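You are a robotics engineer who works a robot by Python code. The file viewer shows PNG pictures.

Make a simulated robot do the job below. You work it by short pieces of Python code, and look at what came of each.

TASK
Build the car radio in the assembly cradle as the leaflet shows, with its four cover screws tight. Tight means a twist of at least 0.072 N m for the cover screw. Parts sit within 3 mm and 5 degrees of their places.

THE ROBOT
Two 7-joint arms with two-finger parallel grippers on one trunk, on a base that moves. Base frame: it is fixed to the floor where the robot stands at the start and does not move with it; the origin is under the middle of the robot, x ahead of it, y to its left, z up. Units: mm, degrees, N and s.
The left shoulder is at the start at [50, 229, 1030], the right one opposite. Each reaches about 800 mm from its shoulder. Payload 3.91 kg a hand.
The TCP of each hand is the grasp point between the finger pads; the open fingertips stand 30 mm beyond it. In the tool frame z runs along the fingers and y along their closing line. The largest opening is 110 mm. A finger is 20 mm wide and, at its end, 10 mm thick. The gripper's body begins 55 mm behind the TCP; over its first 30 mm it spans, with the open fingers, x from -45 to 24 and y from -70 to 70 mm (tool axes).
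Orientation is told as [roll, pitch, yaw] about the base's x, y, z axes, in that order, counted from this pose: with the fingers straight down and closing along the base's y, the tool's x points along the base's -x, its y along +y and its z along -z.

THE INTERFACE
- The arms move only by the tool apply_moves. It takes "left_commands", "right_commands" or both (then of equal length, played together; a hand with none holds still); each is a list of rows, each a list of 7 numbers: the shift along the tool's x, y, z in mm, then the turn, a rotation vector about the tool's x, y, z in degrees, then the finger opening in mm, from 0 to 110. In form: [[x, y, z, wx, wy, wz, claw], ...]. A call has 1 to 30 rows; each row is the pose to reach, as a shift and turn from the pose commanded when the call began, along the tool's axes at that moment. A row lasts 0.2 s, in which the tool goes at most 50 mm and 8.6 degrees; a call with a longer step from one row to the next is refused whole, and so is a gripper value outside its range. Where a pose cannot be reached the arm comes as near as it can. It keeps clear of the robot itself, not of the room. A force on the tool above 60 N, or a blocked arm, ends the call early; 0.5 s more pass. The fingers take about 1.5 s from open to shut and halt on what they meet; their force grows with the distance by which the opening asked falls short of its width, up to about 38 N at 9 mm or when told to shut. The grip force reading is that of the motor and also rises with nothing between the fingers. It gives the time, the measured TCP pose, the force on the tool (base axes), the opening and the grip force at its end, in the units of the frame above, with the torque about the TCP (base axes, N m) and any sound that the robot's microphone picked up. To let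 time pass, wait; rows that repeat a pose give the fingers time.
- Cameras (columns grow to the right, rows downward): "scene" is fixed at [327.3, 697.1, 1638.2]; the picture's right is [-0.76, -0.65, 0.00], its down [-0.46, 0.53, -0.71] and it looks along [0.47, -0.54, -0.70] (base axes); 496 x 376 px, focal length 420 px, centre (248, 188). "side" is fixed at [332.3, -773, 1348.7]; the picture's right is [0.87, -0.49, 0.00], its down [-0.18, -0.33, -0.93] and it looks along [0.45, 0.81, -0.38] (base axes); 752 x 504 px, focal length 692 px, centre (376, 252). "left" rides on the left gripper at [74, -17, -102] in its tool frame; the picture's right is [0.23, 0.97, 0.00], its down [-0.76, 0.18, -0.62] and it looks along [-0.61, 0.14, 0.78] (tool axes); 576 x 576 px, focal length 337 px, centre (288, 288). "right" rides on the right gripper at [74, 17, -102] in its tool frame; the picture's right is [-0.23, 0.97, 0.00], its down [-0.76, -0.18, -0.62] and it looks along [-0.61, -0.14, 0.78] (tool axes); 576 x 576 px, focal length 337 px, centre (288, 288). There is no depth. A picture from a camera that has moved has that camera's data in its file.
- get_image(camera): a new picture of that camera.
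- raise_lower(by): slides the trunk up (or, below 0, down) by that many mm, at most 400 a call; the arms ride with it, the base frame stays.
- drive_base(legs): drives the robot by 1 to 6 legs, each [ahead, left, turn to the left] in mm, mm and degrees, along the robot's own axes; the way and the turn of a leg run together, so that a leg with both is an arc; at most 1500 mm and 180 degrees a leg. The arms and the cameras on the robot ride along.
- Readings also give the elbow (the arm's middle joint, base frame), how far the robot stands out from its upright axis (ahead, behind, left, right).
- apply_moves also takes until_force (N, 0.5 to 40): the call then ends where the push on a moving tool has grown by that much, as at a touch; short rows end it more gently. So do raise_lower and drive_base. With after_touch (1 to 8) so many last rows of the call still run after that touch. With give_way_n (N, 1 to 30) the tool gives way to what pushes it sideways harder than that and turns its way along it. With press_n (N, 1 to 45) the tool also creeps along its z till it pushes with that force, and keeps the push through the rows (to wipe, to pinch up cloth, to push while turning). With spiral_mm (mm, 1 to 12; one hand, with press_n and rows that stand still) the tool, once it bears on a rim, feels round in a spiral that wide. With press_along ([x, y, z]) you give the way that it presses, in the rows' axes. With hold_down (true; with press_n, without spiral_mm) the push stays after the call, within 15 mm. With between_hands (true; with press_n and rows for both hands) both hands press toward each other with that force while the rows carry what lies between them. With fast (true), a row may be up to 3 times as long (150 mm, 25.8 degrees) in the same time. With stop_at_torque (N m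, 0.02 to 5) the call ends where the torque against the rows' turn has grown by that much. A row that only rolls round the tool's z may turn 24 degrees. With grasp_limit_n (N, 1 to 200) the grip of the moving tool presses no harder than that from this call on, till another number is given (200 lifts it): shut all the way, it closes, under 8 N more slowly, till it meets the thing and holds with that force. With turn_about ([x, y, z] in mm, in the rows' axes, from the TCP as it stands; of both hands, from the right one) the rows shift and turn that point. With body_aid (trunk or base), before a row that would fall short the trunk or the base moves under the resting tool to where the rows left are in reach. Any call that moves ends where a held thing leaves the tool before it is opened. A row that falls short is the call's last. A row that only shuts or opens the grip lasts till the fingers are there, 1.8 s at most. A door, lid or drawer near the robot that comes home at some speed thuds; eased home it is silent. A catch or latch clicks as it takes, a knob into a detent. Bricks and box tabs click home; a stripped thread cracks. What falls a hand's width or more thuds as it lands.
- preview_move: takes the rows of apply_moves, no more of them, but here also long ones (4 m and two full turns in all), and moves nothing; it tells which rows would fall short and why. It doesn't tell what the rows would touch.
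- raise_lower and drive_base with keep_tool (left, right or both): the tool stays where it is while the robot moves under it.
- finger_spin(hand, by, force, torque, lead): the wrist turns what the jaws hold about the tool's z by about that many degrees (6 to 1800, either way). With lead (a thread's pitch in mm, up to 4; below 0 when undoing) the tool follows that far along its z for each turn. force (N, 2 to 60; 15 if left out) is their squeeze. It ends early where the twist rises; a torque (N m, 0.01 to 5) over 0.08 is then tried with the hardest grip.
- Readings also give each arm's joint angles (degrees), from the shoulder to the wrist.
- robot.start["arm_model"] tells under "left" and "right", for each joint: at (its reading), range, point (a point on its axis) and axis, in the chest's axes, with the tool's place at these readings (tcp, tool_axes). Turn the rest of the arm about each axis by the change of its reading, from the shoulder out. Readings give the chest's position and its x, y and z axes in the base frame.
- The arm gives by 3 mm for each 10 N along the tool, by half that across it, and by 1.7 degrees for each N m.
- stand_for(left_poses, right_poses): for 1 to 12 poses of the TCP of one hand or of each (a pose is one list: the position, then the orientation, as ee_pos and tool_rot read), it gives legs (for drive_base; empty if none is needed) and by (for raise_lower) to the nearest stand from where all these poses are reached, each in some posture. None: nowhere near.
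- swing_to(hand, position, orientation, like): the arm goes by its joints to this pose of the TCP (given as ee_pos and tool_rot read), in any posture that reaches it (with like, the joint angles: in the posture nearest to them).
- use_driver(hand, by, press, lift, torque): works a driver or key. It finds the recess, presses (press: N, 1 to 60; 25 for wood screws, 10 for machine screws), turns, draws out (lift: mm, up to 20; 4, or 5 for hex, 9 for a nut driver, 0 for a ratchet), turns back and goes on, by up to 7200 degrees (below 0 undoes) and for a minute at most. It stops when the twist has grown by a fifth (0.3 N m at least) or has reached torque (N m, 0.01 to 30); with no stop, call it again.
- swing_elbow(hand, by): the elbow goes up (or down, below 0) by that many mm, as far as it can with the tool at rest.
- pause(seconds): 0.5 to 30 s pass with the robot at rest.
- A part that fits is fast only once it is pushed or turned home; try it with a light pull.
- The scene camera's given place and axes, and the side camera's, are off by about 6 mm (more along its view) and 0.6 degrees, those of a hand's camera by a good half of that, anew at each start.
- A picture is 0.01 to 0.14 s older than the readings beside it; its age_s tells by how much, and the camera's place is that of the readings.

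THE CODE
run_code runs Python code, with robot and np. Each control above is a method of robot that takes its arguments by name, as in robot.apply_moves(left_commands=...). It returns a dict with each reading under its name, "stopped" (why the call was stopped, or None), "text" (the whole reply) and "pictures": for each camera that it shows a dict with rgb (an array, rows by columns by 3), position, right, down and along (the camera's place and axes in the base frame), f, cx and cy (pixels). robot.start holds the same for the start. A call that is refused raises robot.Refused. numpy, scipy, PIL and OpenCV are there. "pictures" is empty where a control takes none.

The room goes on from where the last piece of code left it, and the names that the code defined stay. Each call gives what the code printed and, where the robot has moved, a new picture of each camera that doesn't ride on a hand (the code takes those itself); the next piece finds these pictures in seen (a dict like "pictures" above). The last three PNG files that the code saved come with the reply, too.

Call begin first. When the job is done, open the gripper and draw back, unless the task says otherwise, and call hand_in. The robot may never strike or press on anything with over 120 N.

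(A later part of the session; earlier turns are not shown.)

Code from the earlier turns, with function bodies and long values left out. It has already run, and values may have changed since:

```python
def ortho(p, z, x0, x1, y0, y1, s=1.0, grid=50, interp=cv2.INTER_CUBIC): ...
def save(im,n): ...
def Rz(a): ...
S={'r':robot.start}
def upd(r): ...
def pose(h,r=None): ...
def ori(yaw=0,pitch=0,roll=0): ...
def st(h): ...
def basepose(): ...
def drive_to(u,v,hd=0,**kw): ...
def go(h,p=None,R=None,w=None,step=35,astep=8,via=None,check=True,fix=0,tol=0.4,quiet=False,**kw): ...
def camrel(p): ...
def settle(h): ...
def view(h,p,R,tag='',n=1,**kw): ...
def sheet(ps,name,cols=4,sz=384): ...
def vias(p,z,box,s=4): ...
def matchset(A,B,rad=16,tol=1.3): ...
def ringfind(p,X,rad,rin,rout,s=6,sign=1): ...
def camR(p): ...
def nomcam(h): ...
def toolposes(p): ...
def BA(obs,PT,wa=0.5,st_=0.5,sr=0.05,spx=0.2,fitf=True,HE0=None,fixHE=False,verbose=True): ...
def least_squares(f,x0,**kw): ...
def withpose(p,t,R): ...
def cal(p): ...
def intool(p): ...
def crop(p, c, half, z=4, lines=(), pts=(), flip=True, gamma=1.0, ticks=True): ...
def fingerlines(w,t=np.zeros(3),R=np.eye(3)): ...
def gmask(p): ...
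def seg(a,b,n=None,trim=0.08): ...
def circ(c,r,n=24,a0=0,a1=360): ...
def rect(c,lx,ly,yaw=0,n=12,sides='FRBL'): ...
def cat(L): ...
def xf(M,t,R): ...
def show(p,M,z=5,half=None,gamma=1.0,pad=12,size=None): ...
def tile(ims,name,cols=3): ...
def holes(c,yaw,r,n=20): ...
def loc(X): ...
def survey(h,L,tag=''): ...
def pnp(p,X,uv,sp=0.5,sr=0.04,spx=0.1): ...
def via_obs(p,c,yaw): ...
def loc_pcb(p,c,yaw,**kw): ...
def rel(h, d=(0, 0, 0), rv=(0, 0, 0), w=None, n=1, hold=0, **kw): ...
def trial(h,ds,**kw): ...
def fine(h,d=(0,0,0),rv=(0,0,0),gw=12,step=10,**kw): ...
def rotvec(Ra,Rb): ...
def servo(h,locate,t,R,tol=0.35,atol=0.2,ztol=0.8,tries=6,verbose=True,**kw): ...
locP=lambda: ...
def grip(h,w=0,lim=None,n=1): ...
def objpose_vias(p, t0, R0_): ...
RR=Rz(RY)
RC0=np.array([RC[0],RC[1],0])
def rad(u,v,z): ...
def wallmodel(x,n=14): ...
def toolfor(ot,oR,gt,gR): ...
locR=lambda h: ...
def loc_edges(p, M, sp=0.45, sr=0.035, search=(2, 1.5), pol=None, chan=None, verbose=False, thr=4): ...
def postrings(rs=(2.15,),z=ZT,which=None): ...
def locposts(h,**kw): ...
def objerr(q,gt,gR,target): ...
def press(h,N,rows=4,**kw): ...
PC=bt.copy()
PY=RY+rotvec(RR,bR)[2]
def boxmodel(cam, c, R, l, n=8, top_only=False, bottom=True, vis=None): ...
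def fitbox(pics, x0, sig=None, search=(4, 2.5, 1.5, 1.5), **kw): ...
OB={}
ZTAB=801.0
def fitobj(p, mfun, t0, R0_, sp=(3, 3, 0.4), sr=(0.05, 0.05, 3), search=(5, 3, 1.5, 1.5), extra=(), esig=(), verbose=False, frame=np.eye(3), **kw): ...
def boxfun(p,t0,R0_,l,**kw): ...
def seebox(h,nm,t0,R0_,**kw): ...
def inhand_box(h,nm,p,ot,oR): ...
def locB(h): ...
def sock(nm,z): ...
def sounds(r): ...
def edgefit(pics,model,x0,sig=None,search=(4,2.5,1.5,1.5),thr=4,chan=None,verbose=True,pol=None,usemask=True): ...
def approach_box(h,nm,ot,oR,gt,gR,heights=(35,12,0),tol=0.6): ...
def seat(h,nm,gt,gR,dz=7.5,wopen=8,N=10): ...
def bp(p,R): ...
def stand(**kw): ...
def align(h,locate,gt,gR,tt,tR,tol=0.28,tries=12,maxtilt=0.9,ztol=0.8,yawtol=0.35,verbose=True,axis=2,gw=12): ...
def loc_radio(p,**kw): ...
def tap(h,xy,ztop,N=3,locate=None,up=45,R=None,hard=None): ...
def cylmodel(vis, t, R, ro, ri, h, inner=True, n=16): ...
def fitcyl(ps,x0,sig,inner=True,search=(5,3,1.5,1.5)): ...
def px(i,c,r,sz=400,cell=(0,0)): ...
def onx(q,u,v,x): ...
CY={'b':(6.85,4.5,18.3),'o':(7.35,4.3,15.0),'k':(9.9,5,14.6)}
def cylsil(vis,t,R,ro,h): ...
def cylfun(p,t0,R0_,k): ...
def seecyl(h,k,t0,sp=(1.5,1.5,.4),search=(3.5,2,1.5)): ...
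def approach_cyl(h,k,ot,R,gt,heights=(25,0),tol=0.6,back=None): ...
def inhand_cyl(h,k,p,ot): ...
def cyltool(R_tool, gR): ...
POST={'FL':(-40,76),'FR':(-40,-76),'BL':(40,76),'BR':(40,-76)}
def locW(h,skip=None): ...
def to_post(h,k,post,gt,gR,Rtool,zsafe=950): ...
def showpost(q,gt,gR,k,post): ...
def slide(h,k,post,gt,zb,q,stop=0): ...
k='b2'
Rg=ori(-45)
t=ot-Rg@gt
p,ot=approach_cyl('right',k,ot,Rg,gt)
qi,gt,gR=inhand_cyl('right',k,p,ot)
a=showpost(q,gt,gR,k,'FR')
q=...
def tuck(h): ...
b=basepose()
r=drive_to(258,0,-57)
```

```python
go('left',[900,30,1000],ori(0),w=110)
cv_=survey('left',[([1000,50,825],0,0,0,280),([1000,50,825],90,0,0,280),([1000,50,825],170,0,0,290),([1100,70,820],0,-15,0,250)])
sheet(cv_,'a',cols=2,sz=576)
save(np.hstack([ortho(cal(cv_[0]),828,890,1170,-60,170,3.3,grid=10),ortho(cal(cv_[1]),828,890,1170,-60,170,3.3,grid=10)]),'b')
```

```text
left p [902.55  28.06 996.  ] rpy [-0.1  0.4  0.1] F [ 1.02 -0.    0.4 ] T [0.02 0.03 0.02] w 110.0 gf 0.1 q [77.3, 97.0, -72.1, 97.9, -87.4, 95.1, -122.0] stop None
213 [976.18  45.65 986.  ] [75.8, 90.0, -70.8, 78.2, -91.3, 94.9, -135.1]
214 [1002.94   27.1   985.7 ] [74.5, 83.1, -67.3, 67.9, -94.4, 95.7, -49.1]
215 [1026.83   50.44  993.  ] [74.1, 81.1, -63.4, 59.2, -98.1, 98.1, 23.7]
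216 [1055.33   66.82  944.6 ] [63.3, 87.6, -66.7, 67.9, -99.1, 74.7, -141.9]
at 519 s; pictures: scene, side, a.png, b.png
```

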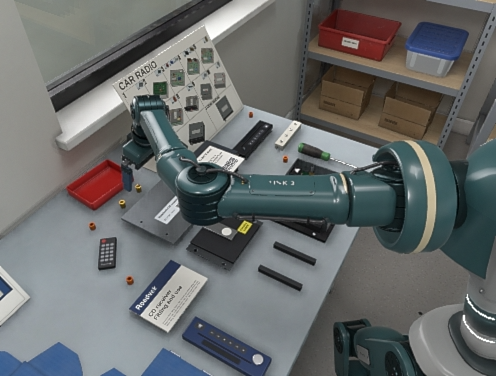

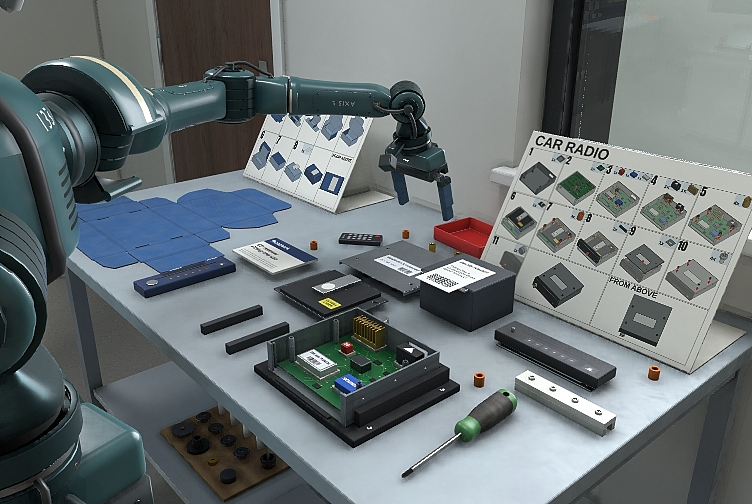

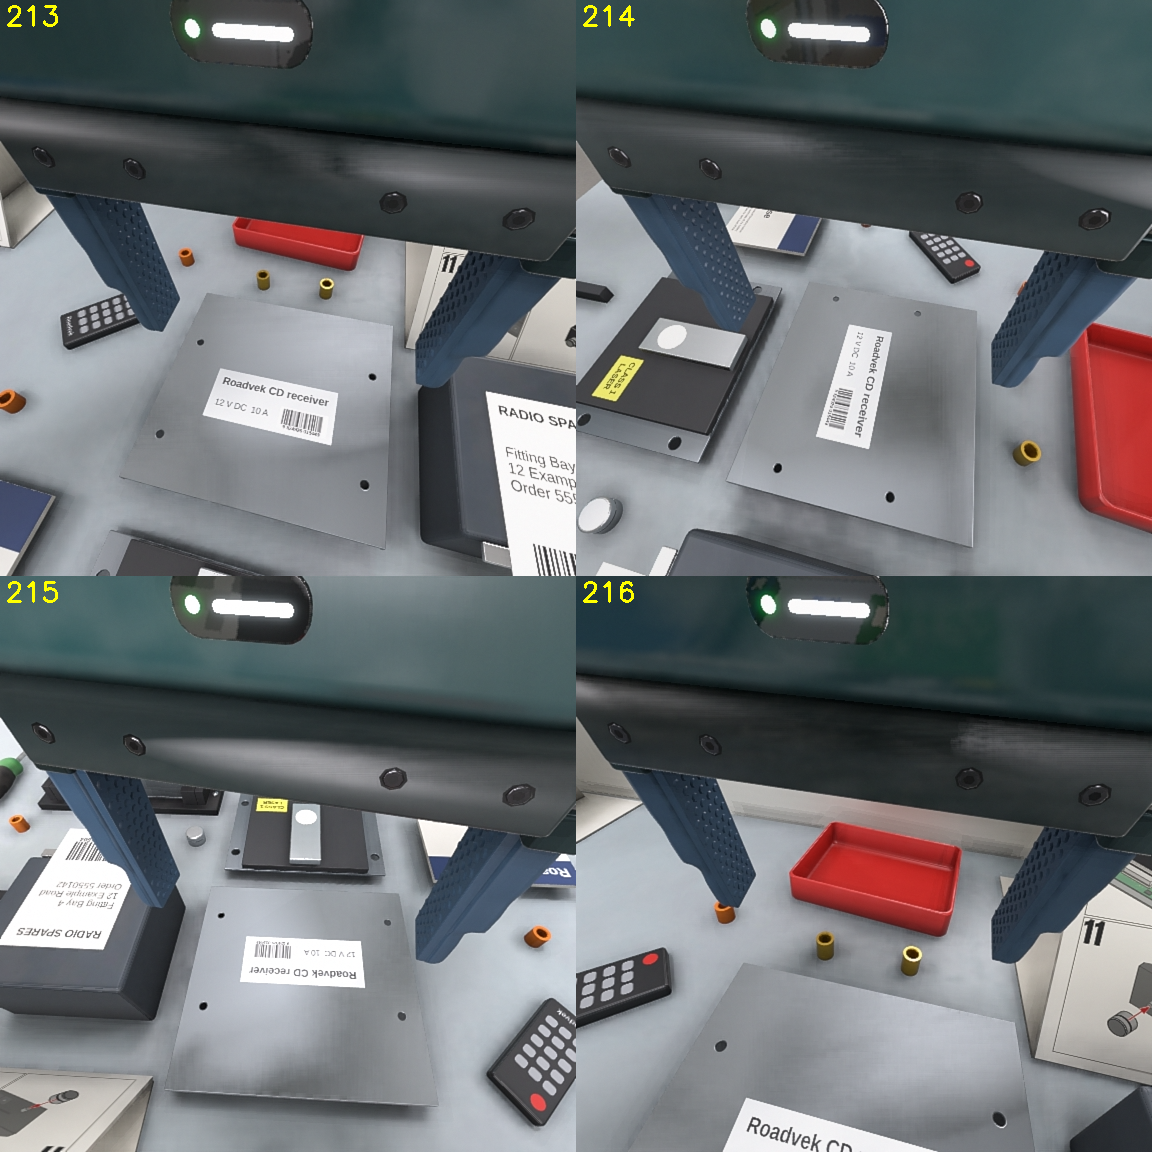

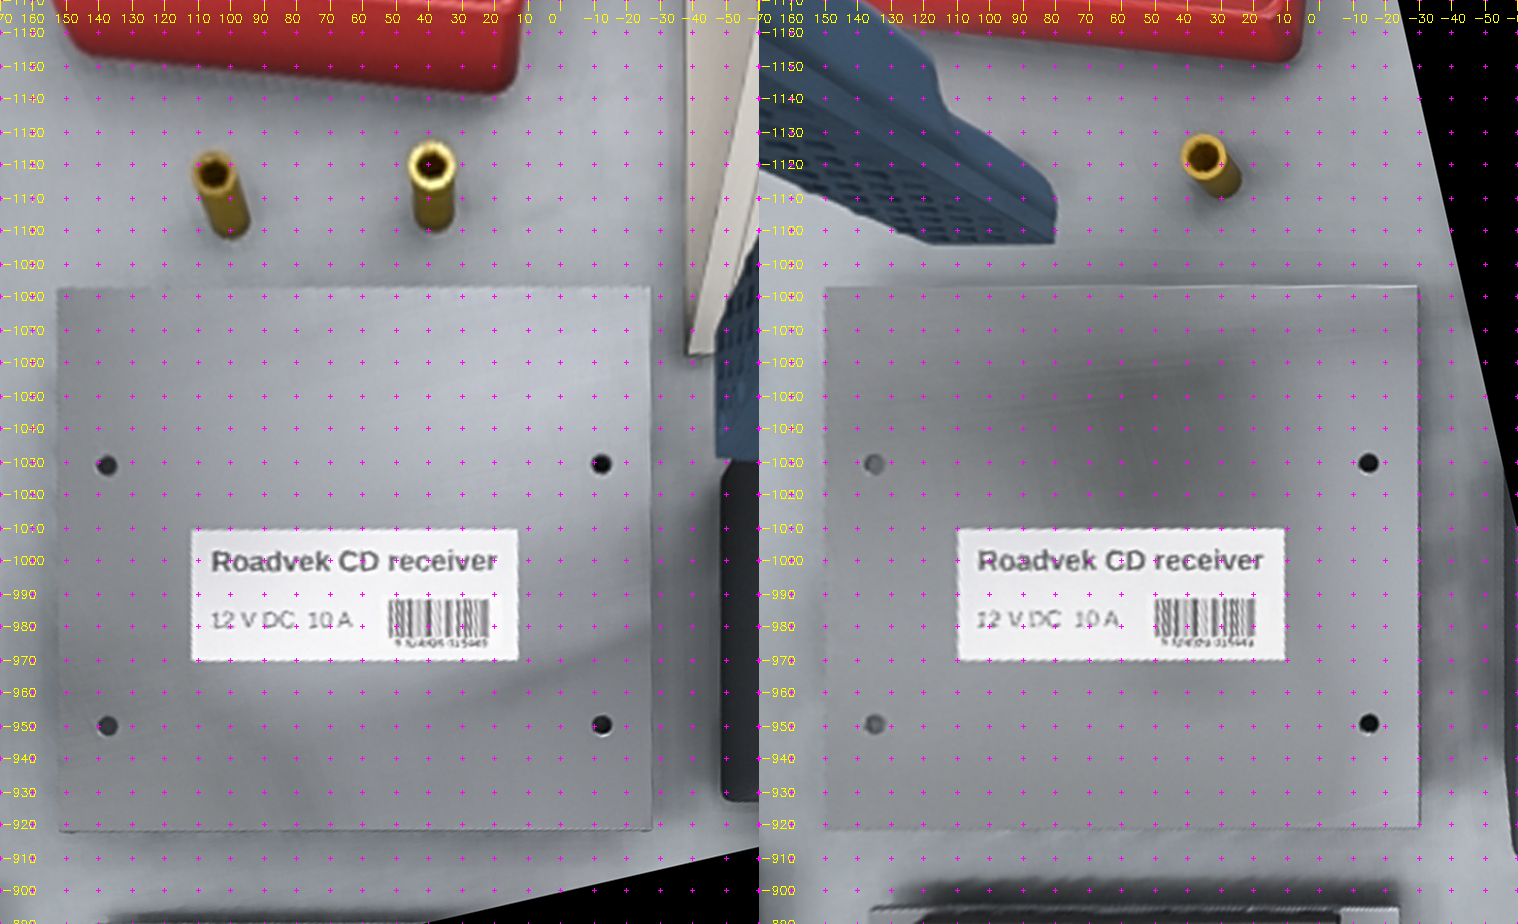

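```python
def tiltgt(R,az,ahead=2,zt=9): return R.T@(30*R[:,2]+Rz(az)@[ahead,0,-zt])
k='b3';ot=np.r_[OB[k][:2],ZTAB];Rg=ori(0,-25);gt=tiltgt(Rg,0);print(gt)
t=ot-Rg@gt
go('left',t+[0,0,50],Rg,w=28,via=[(t+[-20,0,90],Rg)]);settle('left')
p,ot=approach_cyl('left',k,ot,Rg,gt);a=show(p,S['M'],size=600,half=60);save(a,'a');st('left')
```

```text
[ 1.99  0.   39.  ]
left p [1106.29  107.56  884.8 ] rpy [ -0.2 -25.   -0.2] F [-0.12  0.94 -0.1 ] T [-0.02 -0.03  0.01] w 66.5 gf 0.1 q [55.3, 84.9, -71.6, 56.0, -96.5, 53.1, -147.8] stop None
b3 [1123.61  106.16  801.11] [0.03 0.41] n 38 med 0.12
b3 [1123.63  106.74  801.14] [-0.01  0.48] n 38 med 0.13
b3 [1124.3   106.46  801.19] [-0.09  0.46] n 38 med 0.18
b3 [1123.94  106.79  801.13] [-0.06  0.45] n 38 med 0.14
left over [-0.32 -0.56  0.07] [ 0.17 -0.12  0.16]
left p [1109.7   107.28  836.1 ] rpy [ -0.2 -24.9  -0.1] F [ 0.39 -0.59 -0.2 ] T [-0.01  0.02  0.  ] w 27.8 gf 0.0 q [50.7, 80.1, -73.0, 49.8, -93.5, 47.0, -149.5] stop None
at 524 s; pictures: scene, side, a.png
```

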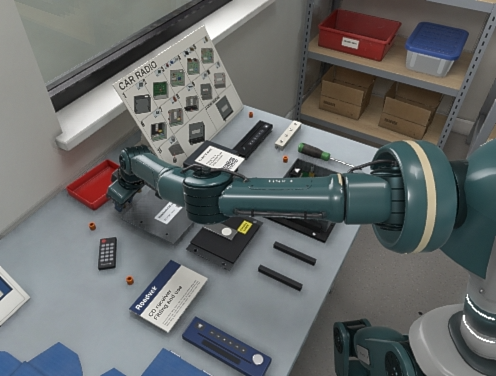

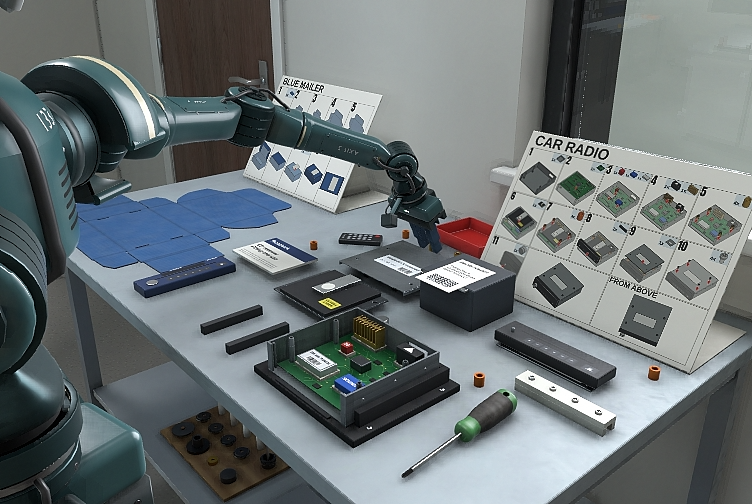

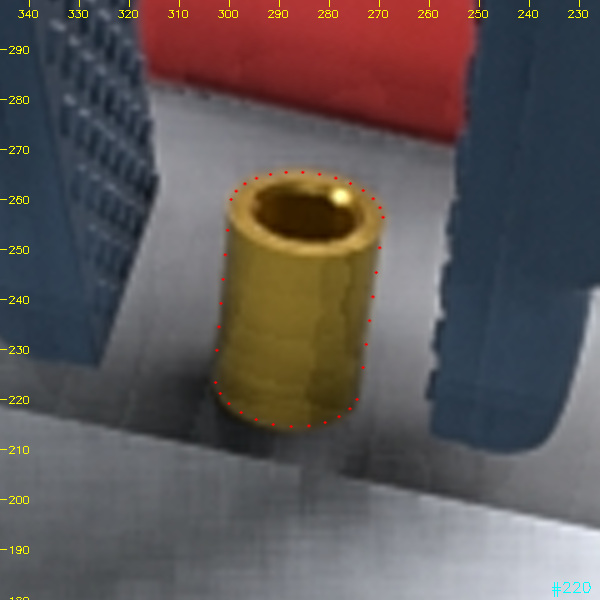

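```python
CY['b']=(6.85,4.5,18.8)
grip('left',0,20,n=2);fine('left',(0,0,45))
qi,gt,gR=inhand_cyl('left',k,p,ot);a=show(qi,S['M'],size=600,half=50);save(a,'b')
go('left',[900,60,960],ori(40,-25),via=[([1080,107,940],None)])
q,e,oR=to_post('left',k,'BL',gt,gR,ori(90,-25))
save(showpost(q,gt,gR,k,'BL'),'a')
```

```text
left p [1109.72  107.37  836.1 ] rpy [ -0.2 -24.8  -0.1] F [-0.65 -0.18  0.5 ] T [ 0.02 -0.02 -0.03] w 12.5 gf 19.8 q [50.7, 80.1, -73.0, 49.8, -93.5, 47.0, -149.5] stop None
in hand [ 1.82  0.01 38.74] was [ 2.17  0.   38.81] drot [-0.    0.01  0.  ] [0.04 0.04] n 11 med 0.08
left p [899.68  59.85 957.1 ] rpy [  0.1 -25.3  40.1] F [-0.69  0.14 -0.2 ] T [ 0.02 -0.01  0.01] w 12.5 gf 19.6 q [53.7, 100.6, -63.2, 113.5, -111.3, 89.1, -66.5] stop None
left p [ 727.8  -102.48  925.8 ] rpy [  0.1 -24.8  89.8] F [ 0.33 -0.37 -0.8 ] T [0.   0.02 0.04] w 12.5 gf 19.3 q [70.4, 64.1, -76.9, 112.9, -92.9, 112.9, 15.7] stop None
 align 1 e [-0.18 -0.11  0.31] rv [ 0.08 -0.1   0.18] res 0.12 65 OK
 align 1 e [-0.08 -0.13  0.25] rv [ 0.21 -0.2   0.11] res 0.18 66 OK
at 534 s; pictures: scene, side, b.png, a.png
```

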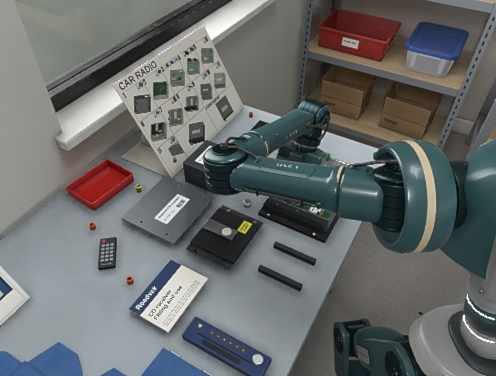

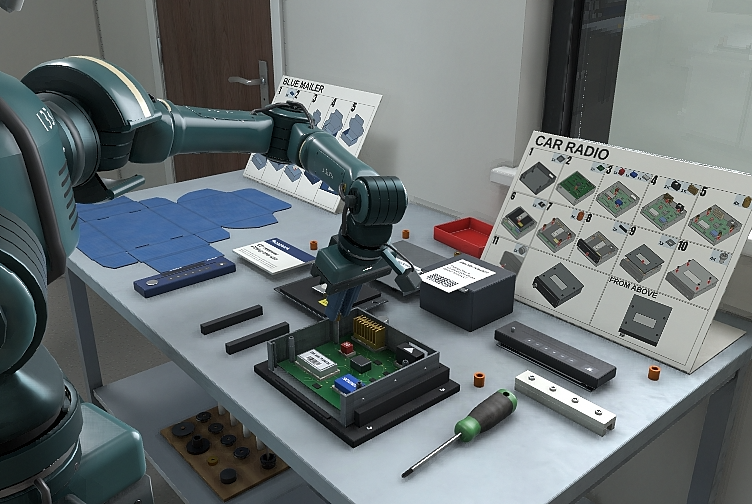

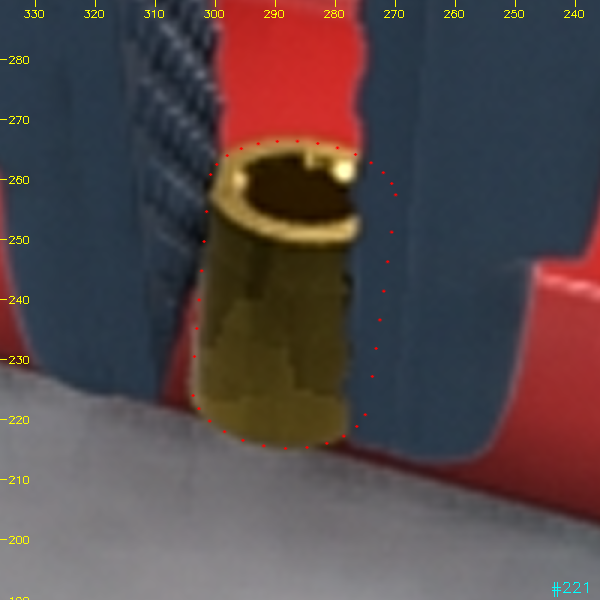

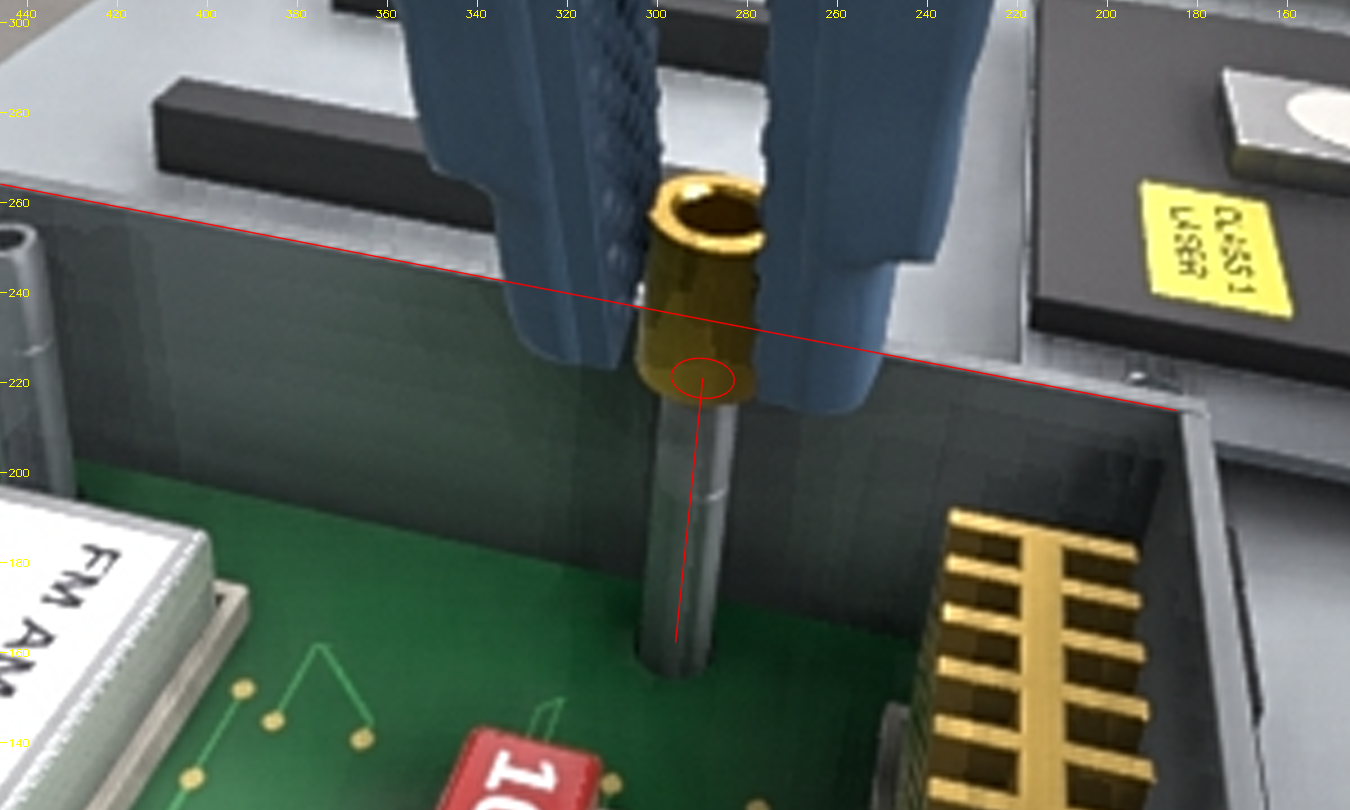

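```python
q,e=slide('left',k,'BL',gt,821,q,stop=4)
if e[2]<7:
    r=grip('left',18.5);sounds(r);fine('left',(0,0,50));q=locW('left');save(showpost(q,gt,gR,k,'BL'),'a')
    k='b4';ot=np.r_[OB[k][:2],ZTAB];Rg=ori(0,-25);gt=tiltgt(Rg,0);t=ot-Rg@gt
    go('left',t+[0,0,50],Rg,w=28,via=[([760,-80,950],None),([900,40,960],ori(40,-25)),(t+[-20,0,100],Rg)]);settle('left')
    p,ot=approach_cyl('left',k,ot,Rg,gt);save(show(p,S['M'],size=600,half=60),'b');st('left')
```

```text
[]
left p [ 725.   -102.73  860.8 ] rpy [  0.2 -24.7  89.8] F [0.02 0.1  0.4 ] T [0.01 0.03 0.02] w 12.5 gf 19.7 q [63.8, 62.2, -80.4, 109.7, -99.8, 105.2, 14.6] stop None
spacer at [-0.36 -1.22  4.66]
left p [ 725.   -102.73  860.8 ] rpy [  0.2 -24.7  89.8] F [-0.08  0.12 -0.3 ] T [ 0.01 -0.01 -0.07] w 18.3 gf 0.0 q [63.8, 62.2, -80.4, 109.7, -99.8, 105.2, 14.6] stop None
[]
left p [1110.06   41.3   887.7 ] rpy [ -0.1 -24.9   0.3] F [-0.1 -1.  -0.3] T [0.04 0.   0.01] w 28.5 gf 0.1 q [71.0, 77.6, -83.8, 54.4, -101.8, 57.3, -140.7] stop None
b4 [1125.74   38.73  801.  ] [-0.11 -0.1 ] n 38 med 0.11
b4 [1126.02   38.44  801.04] [-0.06  0.09] n 36 med 0.12
b4 [1126.47   37.52  800.98] [-0.13 -0.07] n 38 med 0.12
b4 [1126.19   38.06  800.94] [-0.11 -0.08] n 38 med 0.13
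left over [-0.06 -0.16 -0.88] [-0.25  0.28 -0.25]
left p [1111.35   38.08  838.1 ] rpy [  0.3 -25.3   0.2] F [-0.39  0.08  0.  ] T [-0.01 -0.01  0.01] w 28.5 gf 0.1 q [64.7, 73.4, -85.0, 48.9, -99.3, 50.1, -140.7] stop None
at 549 s; pictures: scene, side, a.png, b.png
```

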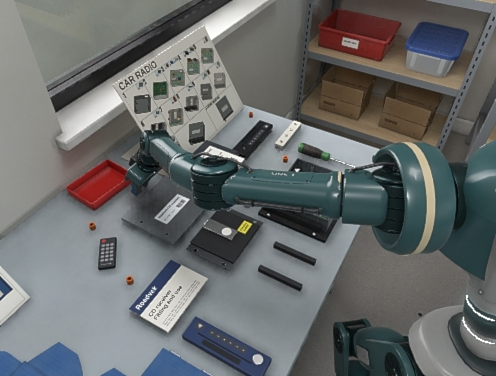

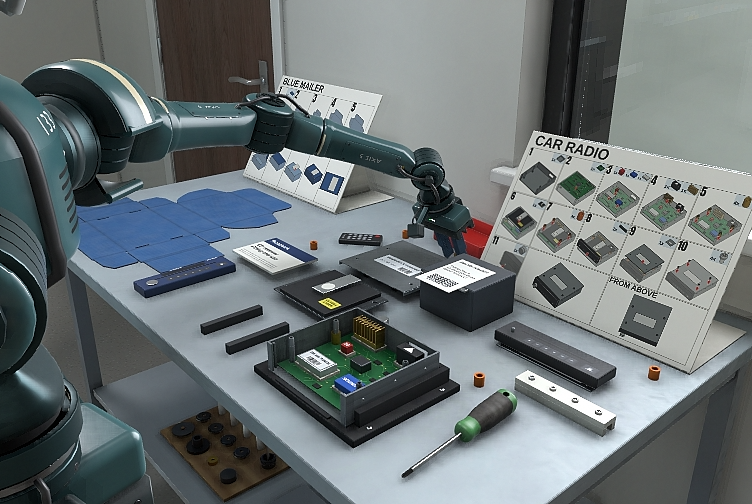

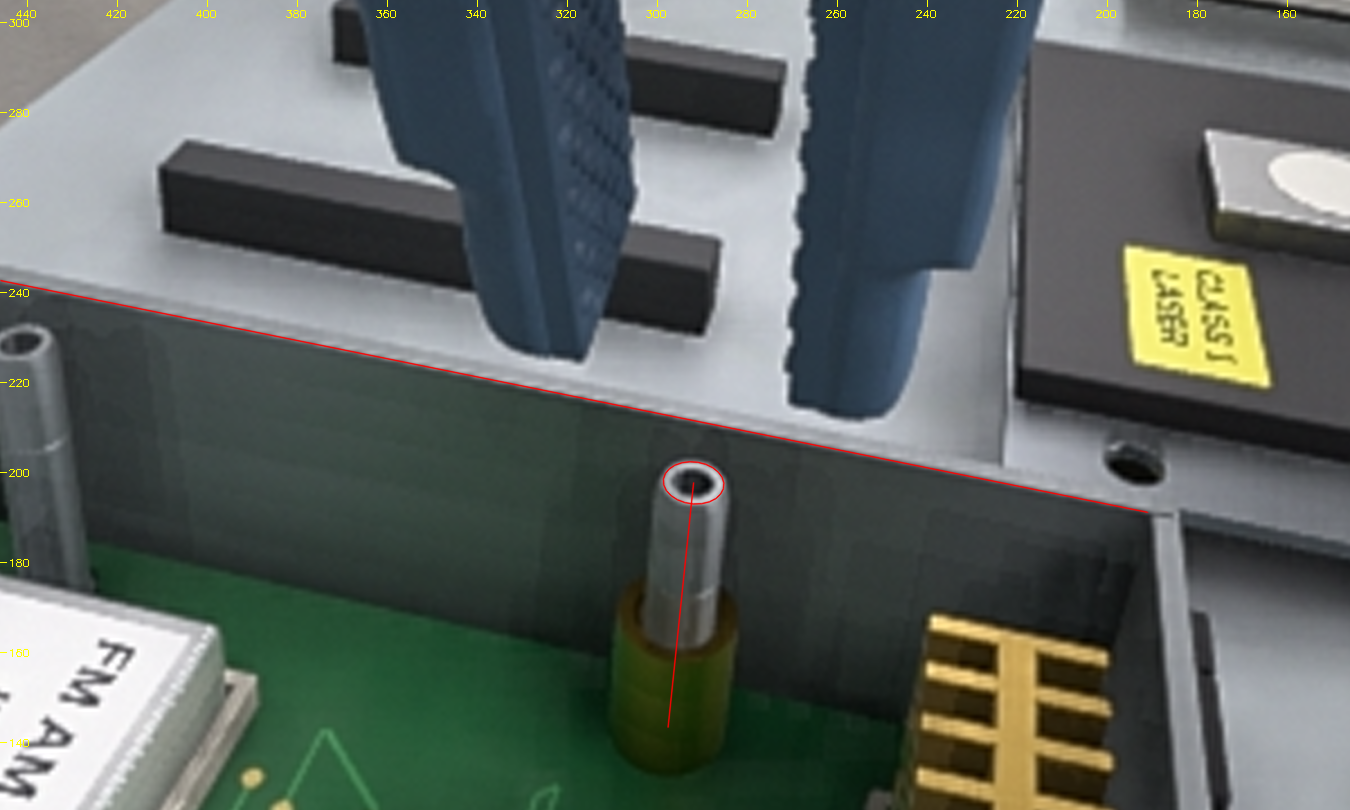

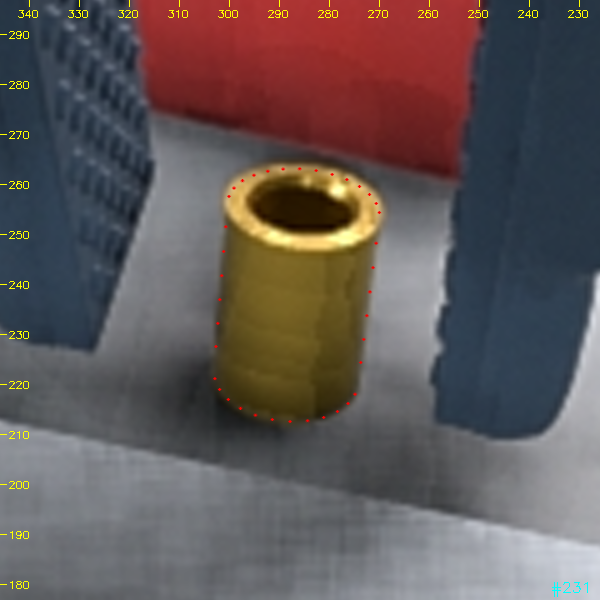

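```python
grip('left',0,20,n=2);fine('left',(0,0,45))
qi,gt,gR=inhand_cyl('left',k,p,ot);save(show(qi,S['M'],size=500,half=50),'b')
go('left',[900,40,950],ori(40,-25),via=[([1080,45,940],None)])
upd(robot.raise_lower(by=50));go('left',[800,0,950],ori(70,-25))
q,e,oR=to_post('left',k,'FL',gt,gR,ori(90,-25),zsafe=935)
save(showpost(q,gt,gR,k,'FL'),'a')
```

```text
left p [1111.45   38.06  838.4 ] rpy [  0.3 -25.3   0.2] F [0.28 0.35 0.6 ] T [-0.04  0.01  0.02] w 12.2 gf 19.3 q [64.7, 73.4, -85.0, 48.9, -99.3, 50.2, -140.7] stop None
in hand [ 2.26  0.   39.75] was [ 2.61  0.   39.76] drot [-0.    0.02  0.  ] [-0.04 -0.06] n 9 med 0.21
left p [899.83  40.85 947.6 ] rpy [  0.1 -24.8  39.6] F [-0.04  0.82 -0.7 ] T [-0.01  0.    0.03] w 12.2 gf 19.8 q [70.9, 96.4, -78.0, 112.1, -113.5, 92.5, -66.8] stop None
left p [799.92   0.7  948.5 ] rpy [ -0.4 -25.2  70.3] F [ 1.25 -0.35 -1.  ] T [-0.01 -0.02  0.  ] w 12.2 gf 19.0 q [65.7, 84.8, -81.1, 118.8, -107.6, 101.6, -18.1] stop None
left p [ 648.32 -102.57  921.5 ] rpy [  0.4 -25.   90.1] F [ 0.65  0.18 -0.3 ] T [-0.03 -0.01 -0.02] w 12.2 gf 18.8 q [67.8, 58.1, -85.4, 120.8, -94.4, 105.2, 31.1] stop None
 align 1 e [-0.78  0.04  0.09] rv [ 0.07  0.17 -0.14] res 0.10 50 OK
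 align 1 e [ 0.39 -0.11 -0.38] rv [ 0.12  0.14 -0.25] res 0.16 52 OK
at 561 s; pictures: scene, side, b.png, a.png
```

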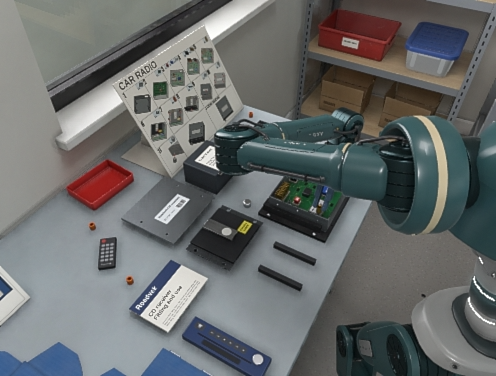

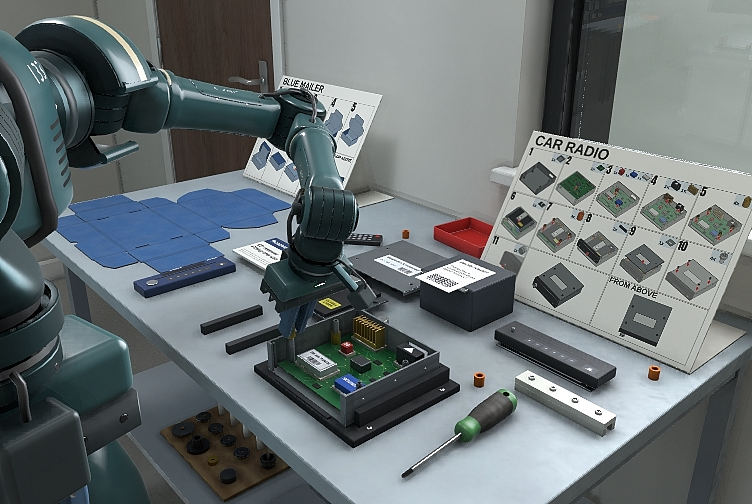

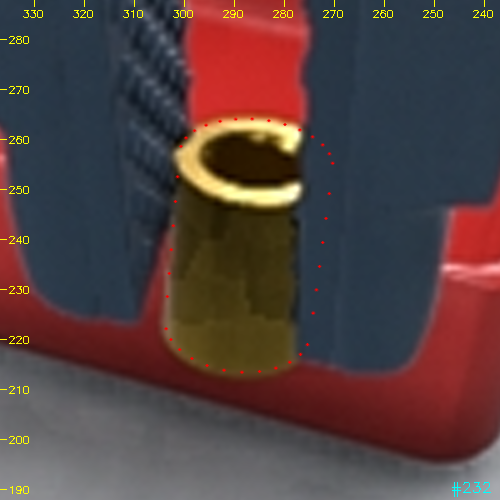

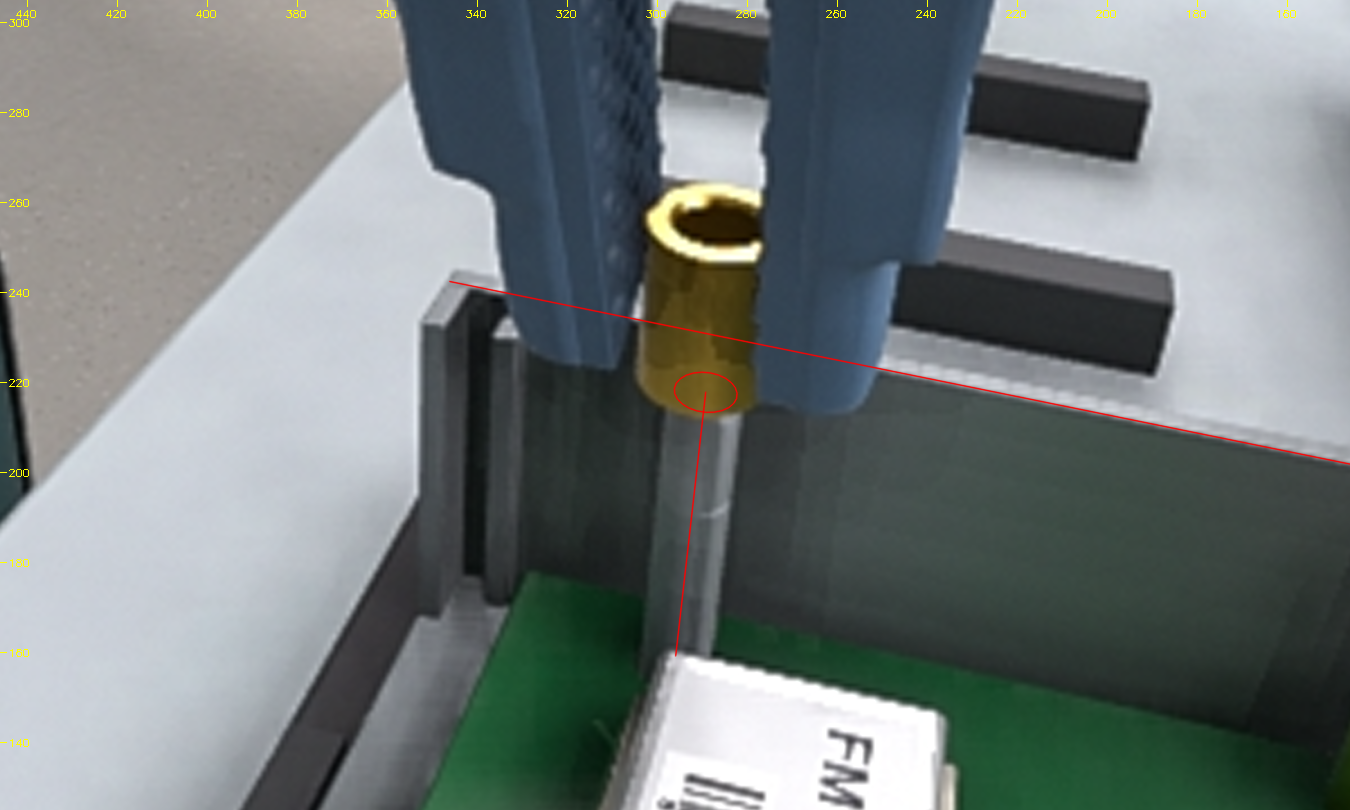

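```python
q,e=slide('left',k,'FL',gt,821,q,stop=10.5)
if e[2]<14:
    r=grip('left',18.);sounds(r);fine('left',(0,0,50))
    res=[]
    for t,R in [([690,-163,960],ori(0)),([690,-163,960],ori(180))]:
        p=cal(view('left',t,R,w=100));q=loc_radio(p);res.append(q)
        bt,bR=objpose_vias(q,PC,Rz(PY));print('board',RR.T@(bt-RC0),rotvec(RR,bR))
    for nm_,pp_ in POST.items():
        x=edgefit(res,lambda x,kk:circ(rad(x[0],x[1],x[2]),6.85,24),[*pp_,840],sig=[.7,.7,5],search=(2.5,1.5),chan=(-.5,-.2,1))
    save(crop(res[0],(288,190),(288,190),2.4),'a');save(crop(res[1],(288,190),(288,190),2.4),'b')
```

```text
[]
left p [ 644.79 -103.39  868.2 ] rpy [ -0.1 -25.2  90.2] F [ 0.76 -0.26 -0.3 ] T [-0.02  0.    0.01] w 12.2 gf 20.0 q [62.3, 55.4, -88.8, 116.4, -101.6, 99.9, 30.1] stop None
spacer at [-0.02  0.08 10.45]
left p [ 644.71 -103.27  868.2 ] rpy [ -0.1 -25.2  90.2] F [-0.1   0.02  0.6 ] T [0. 0. 0.] w 18.0 gf 0.1 q [62.3, 55.4, -88.8, 116.4, -101.6, 99.9, 30.1] stop None
[]
board fit n 28 res 0.04799590152763833
board [  0.13   0.03 821.08] [0.05 0.02 0.08]
board fit n 27 res 0.03783230444984544
board [  0.17  -0.02 820.95] [0.01 0.03 0.04]
fit [-40.25  75.67 838.58] n [22, 5] med px 0.30 inl 0.74
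fit [-39.99 -75.73 843.05] n [21, 16] med px 0.38 inl 0.57
fit [ 40.16  75.65 838.66] n [15, 24] med px 0.49 inl 0.51
fit [ 39.85 -75.86 837.41] n [6, 21] med px 0.32 inl 0.56
at 577 s; pictures: scene, side, a.png, b.png
```

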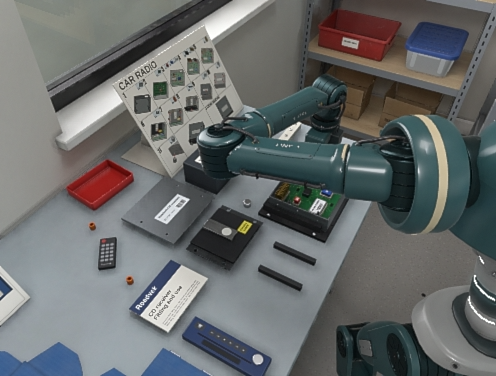

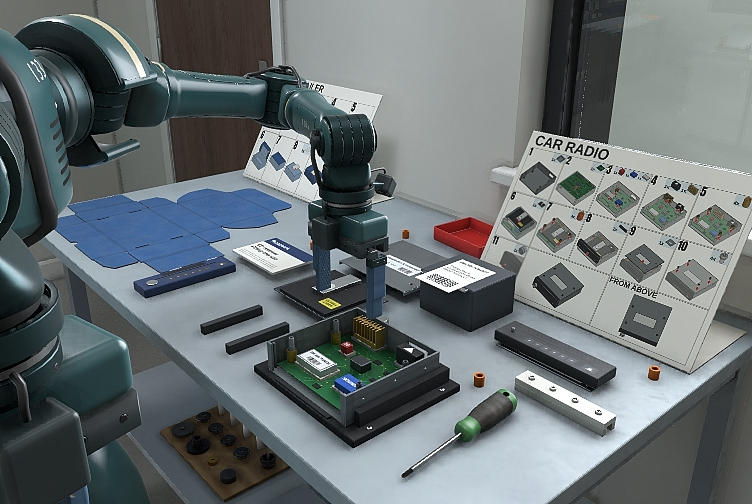

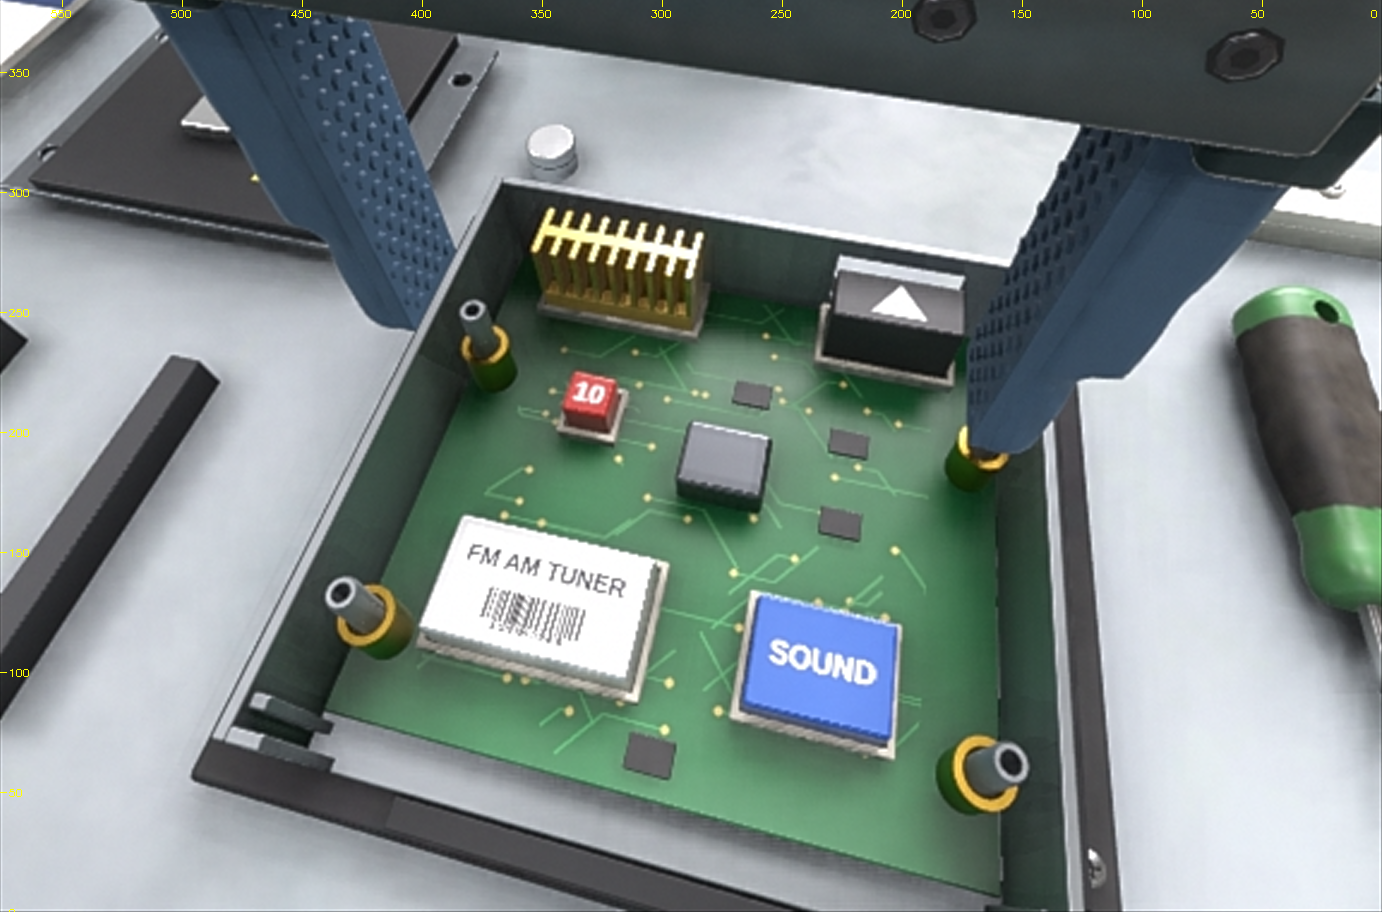

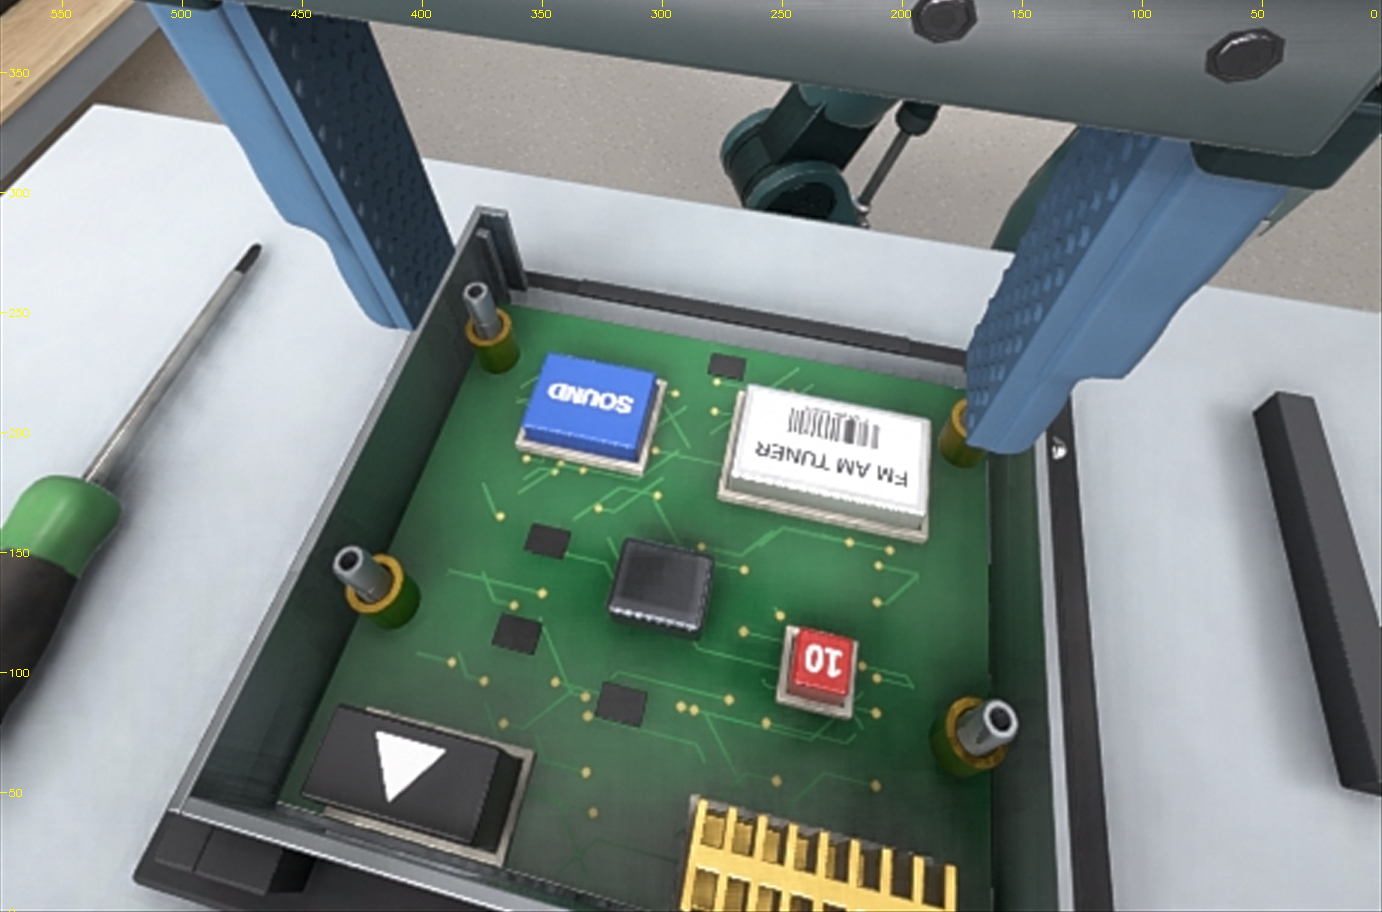

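```python
save(np.hstack([ortho(cal(41),818,750,910,-40,160,3.8,grid=10),ortho(cal(42),818,750,910,-40,160,3.8,grid=10)]),'a')
save(crop(cal(50),(300,130),(270,130),2.8,gamma=0.7),'b')
```

```text
at 577 s; pictures: a.png, b.png
```

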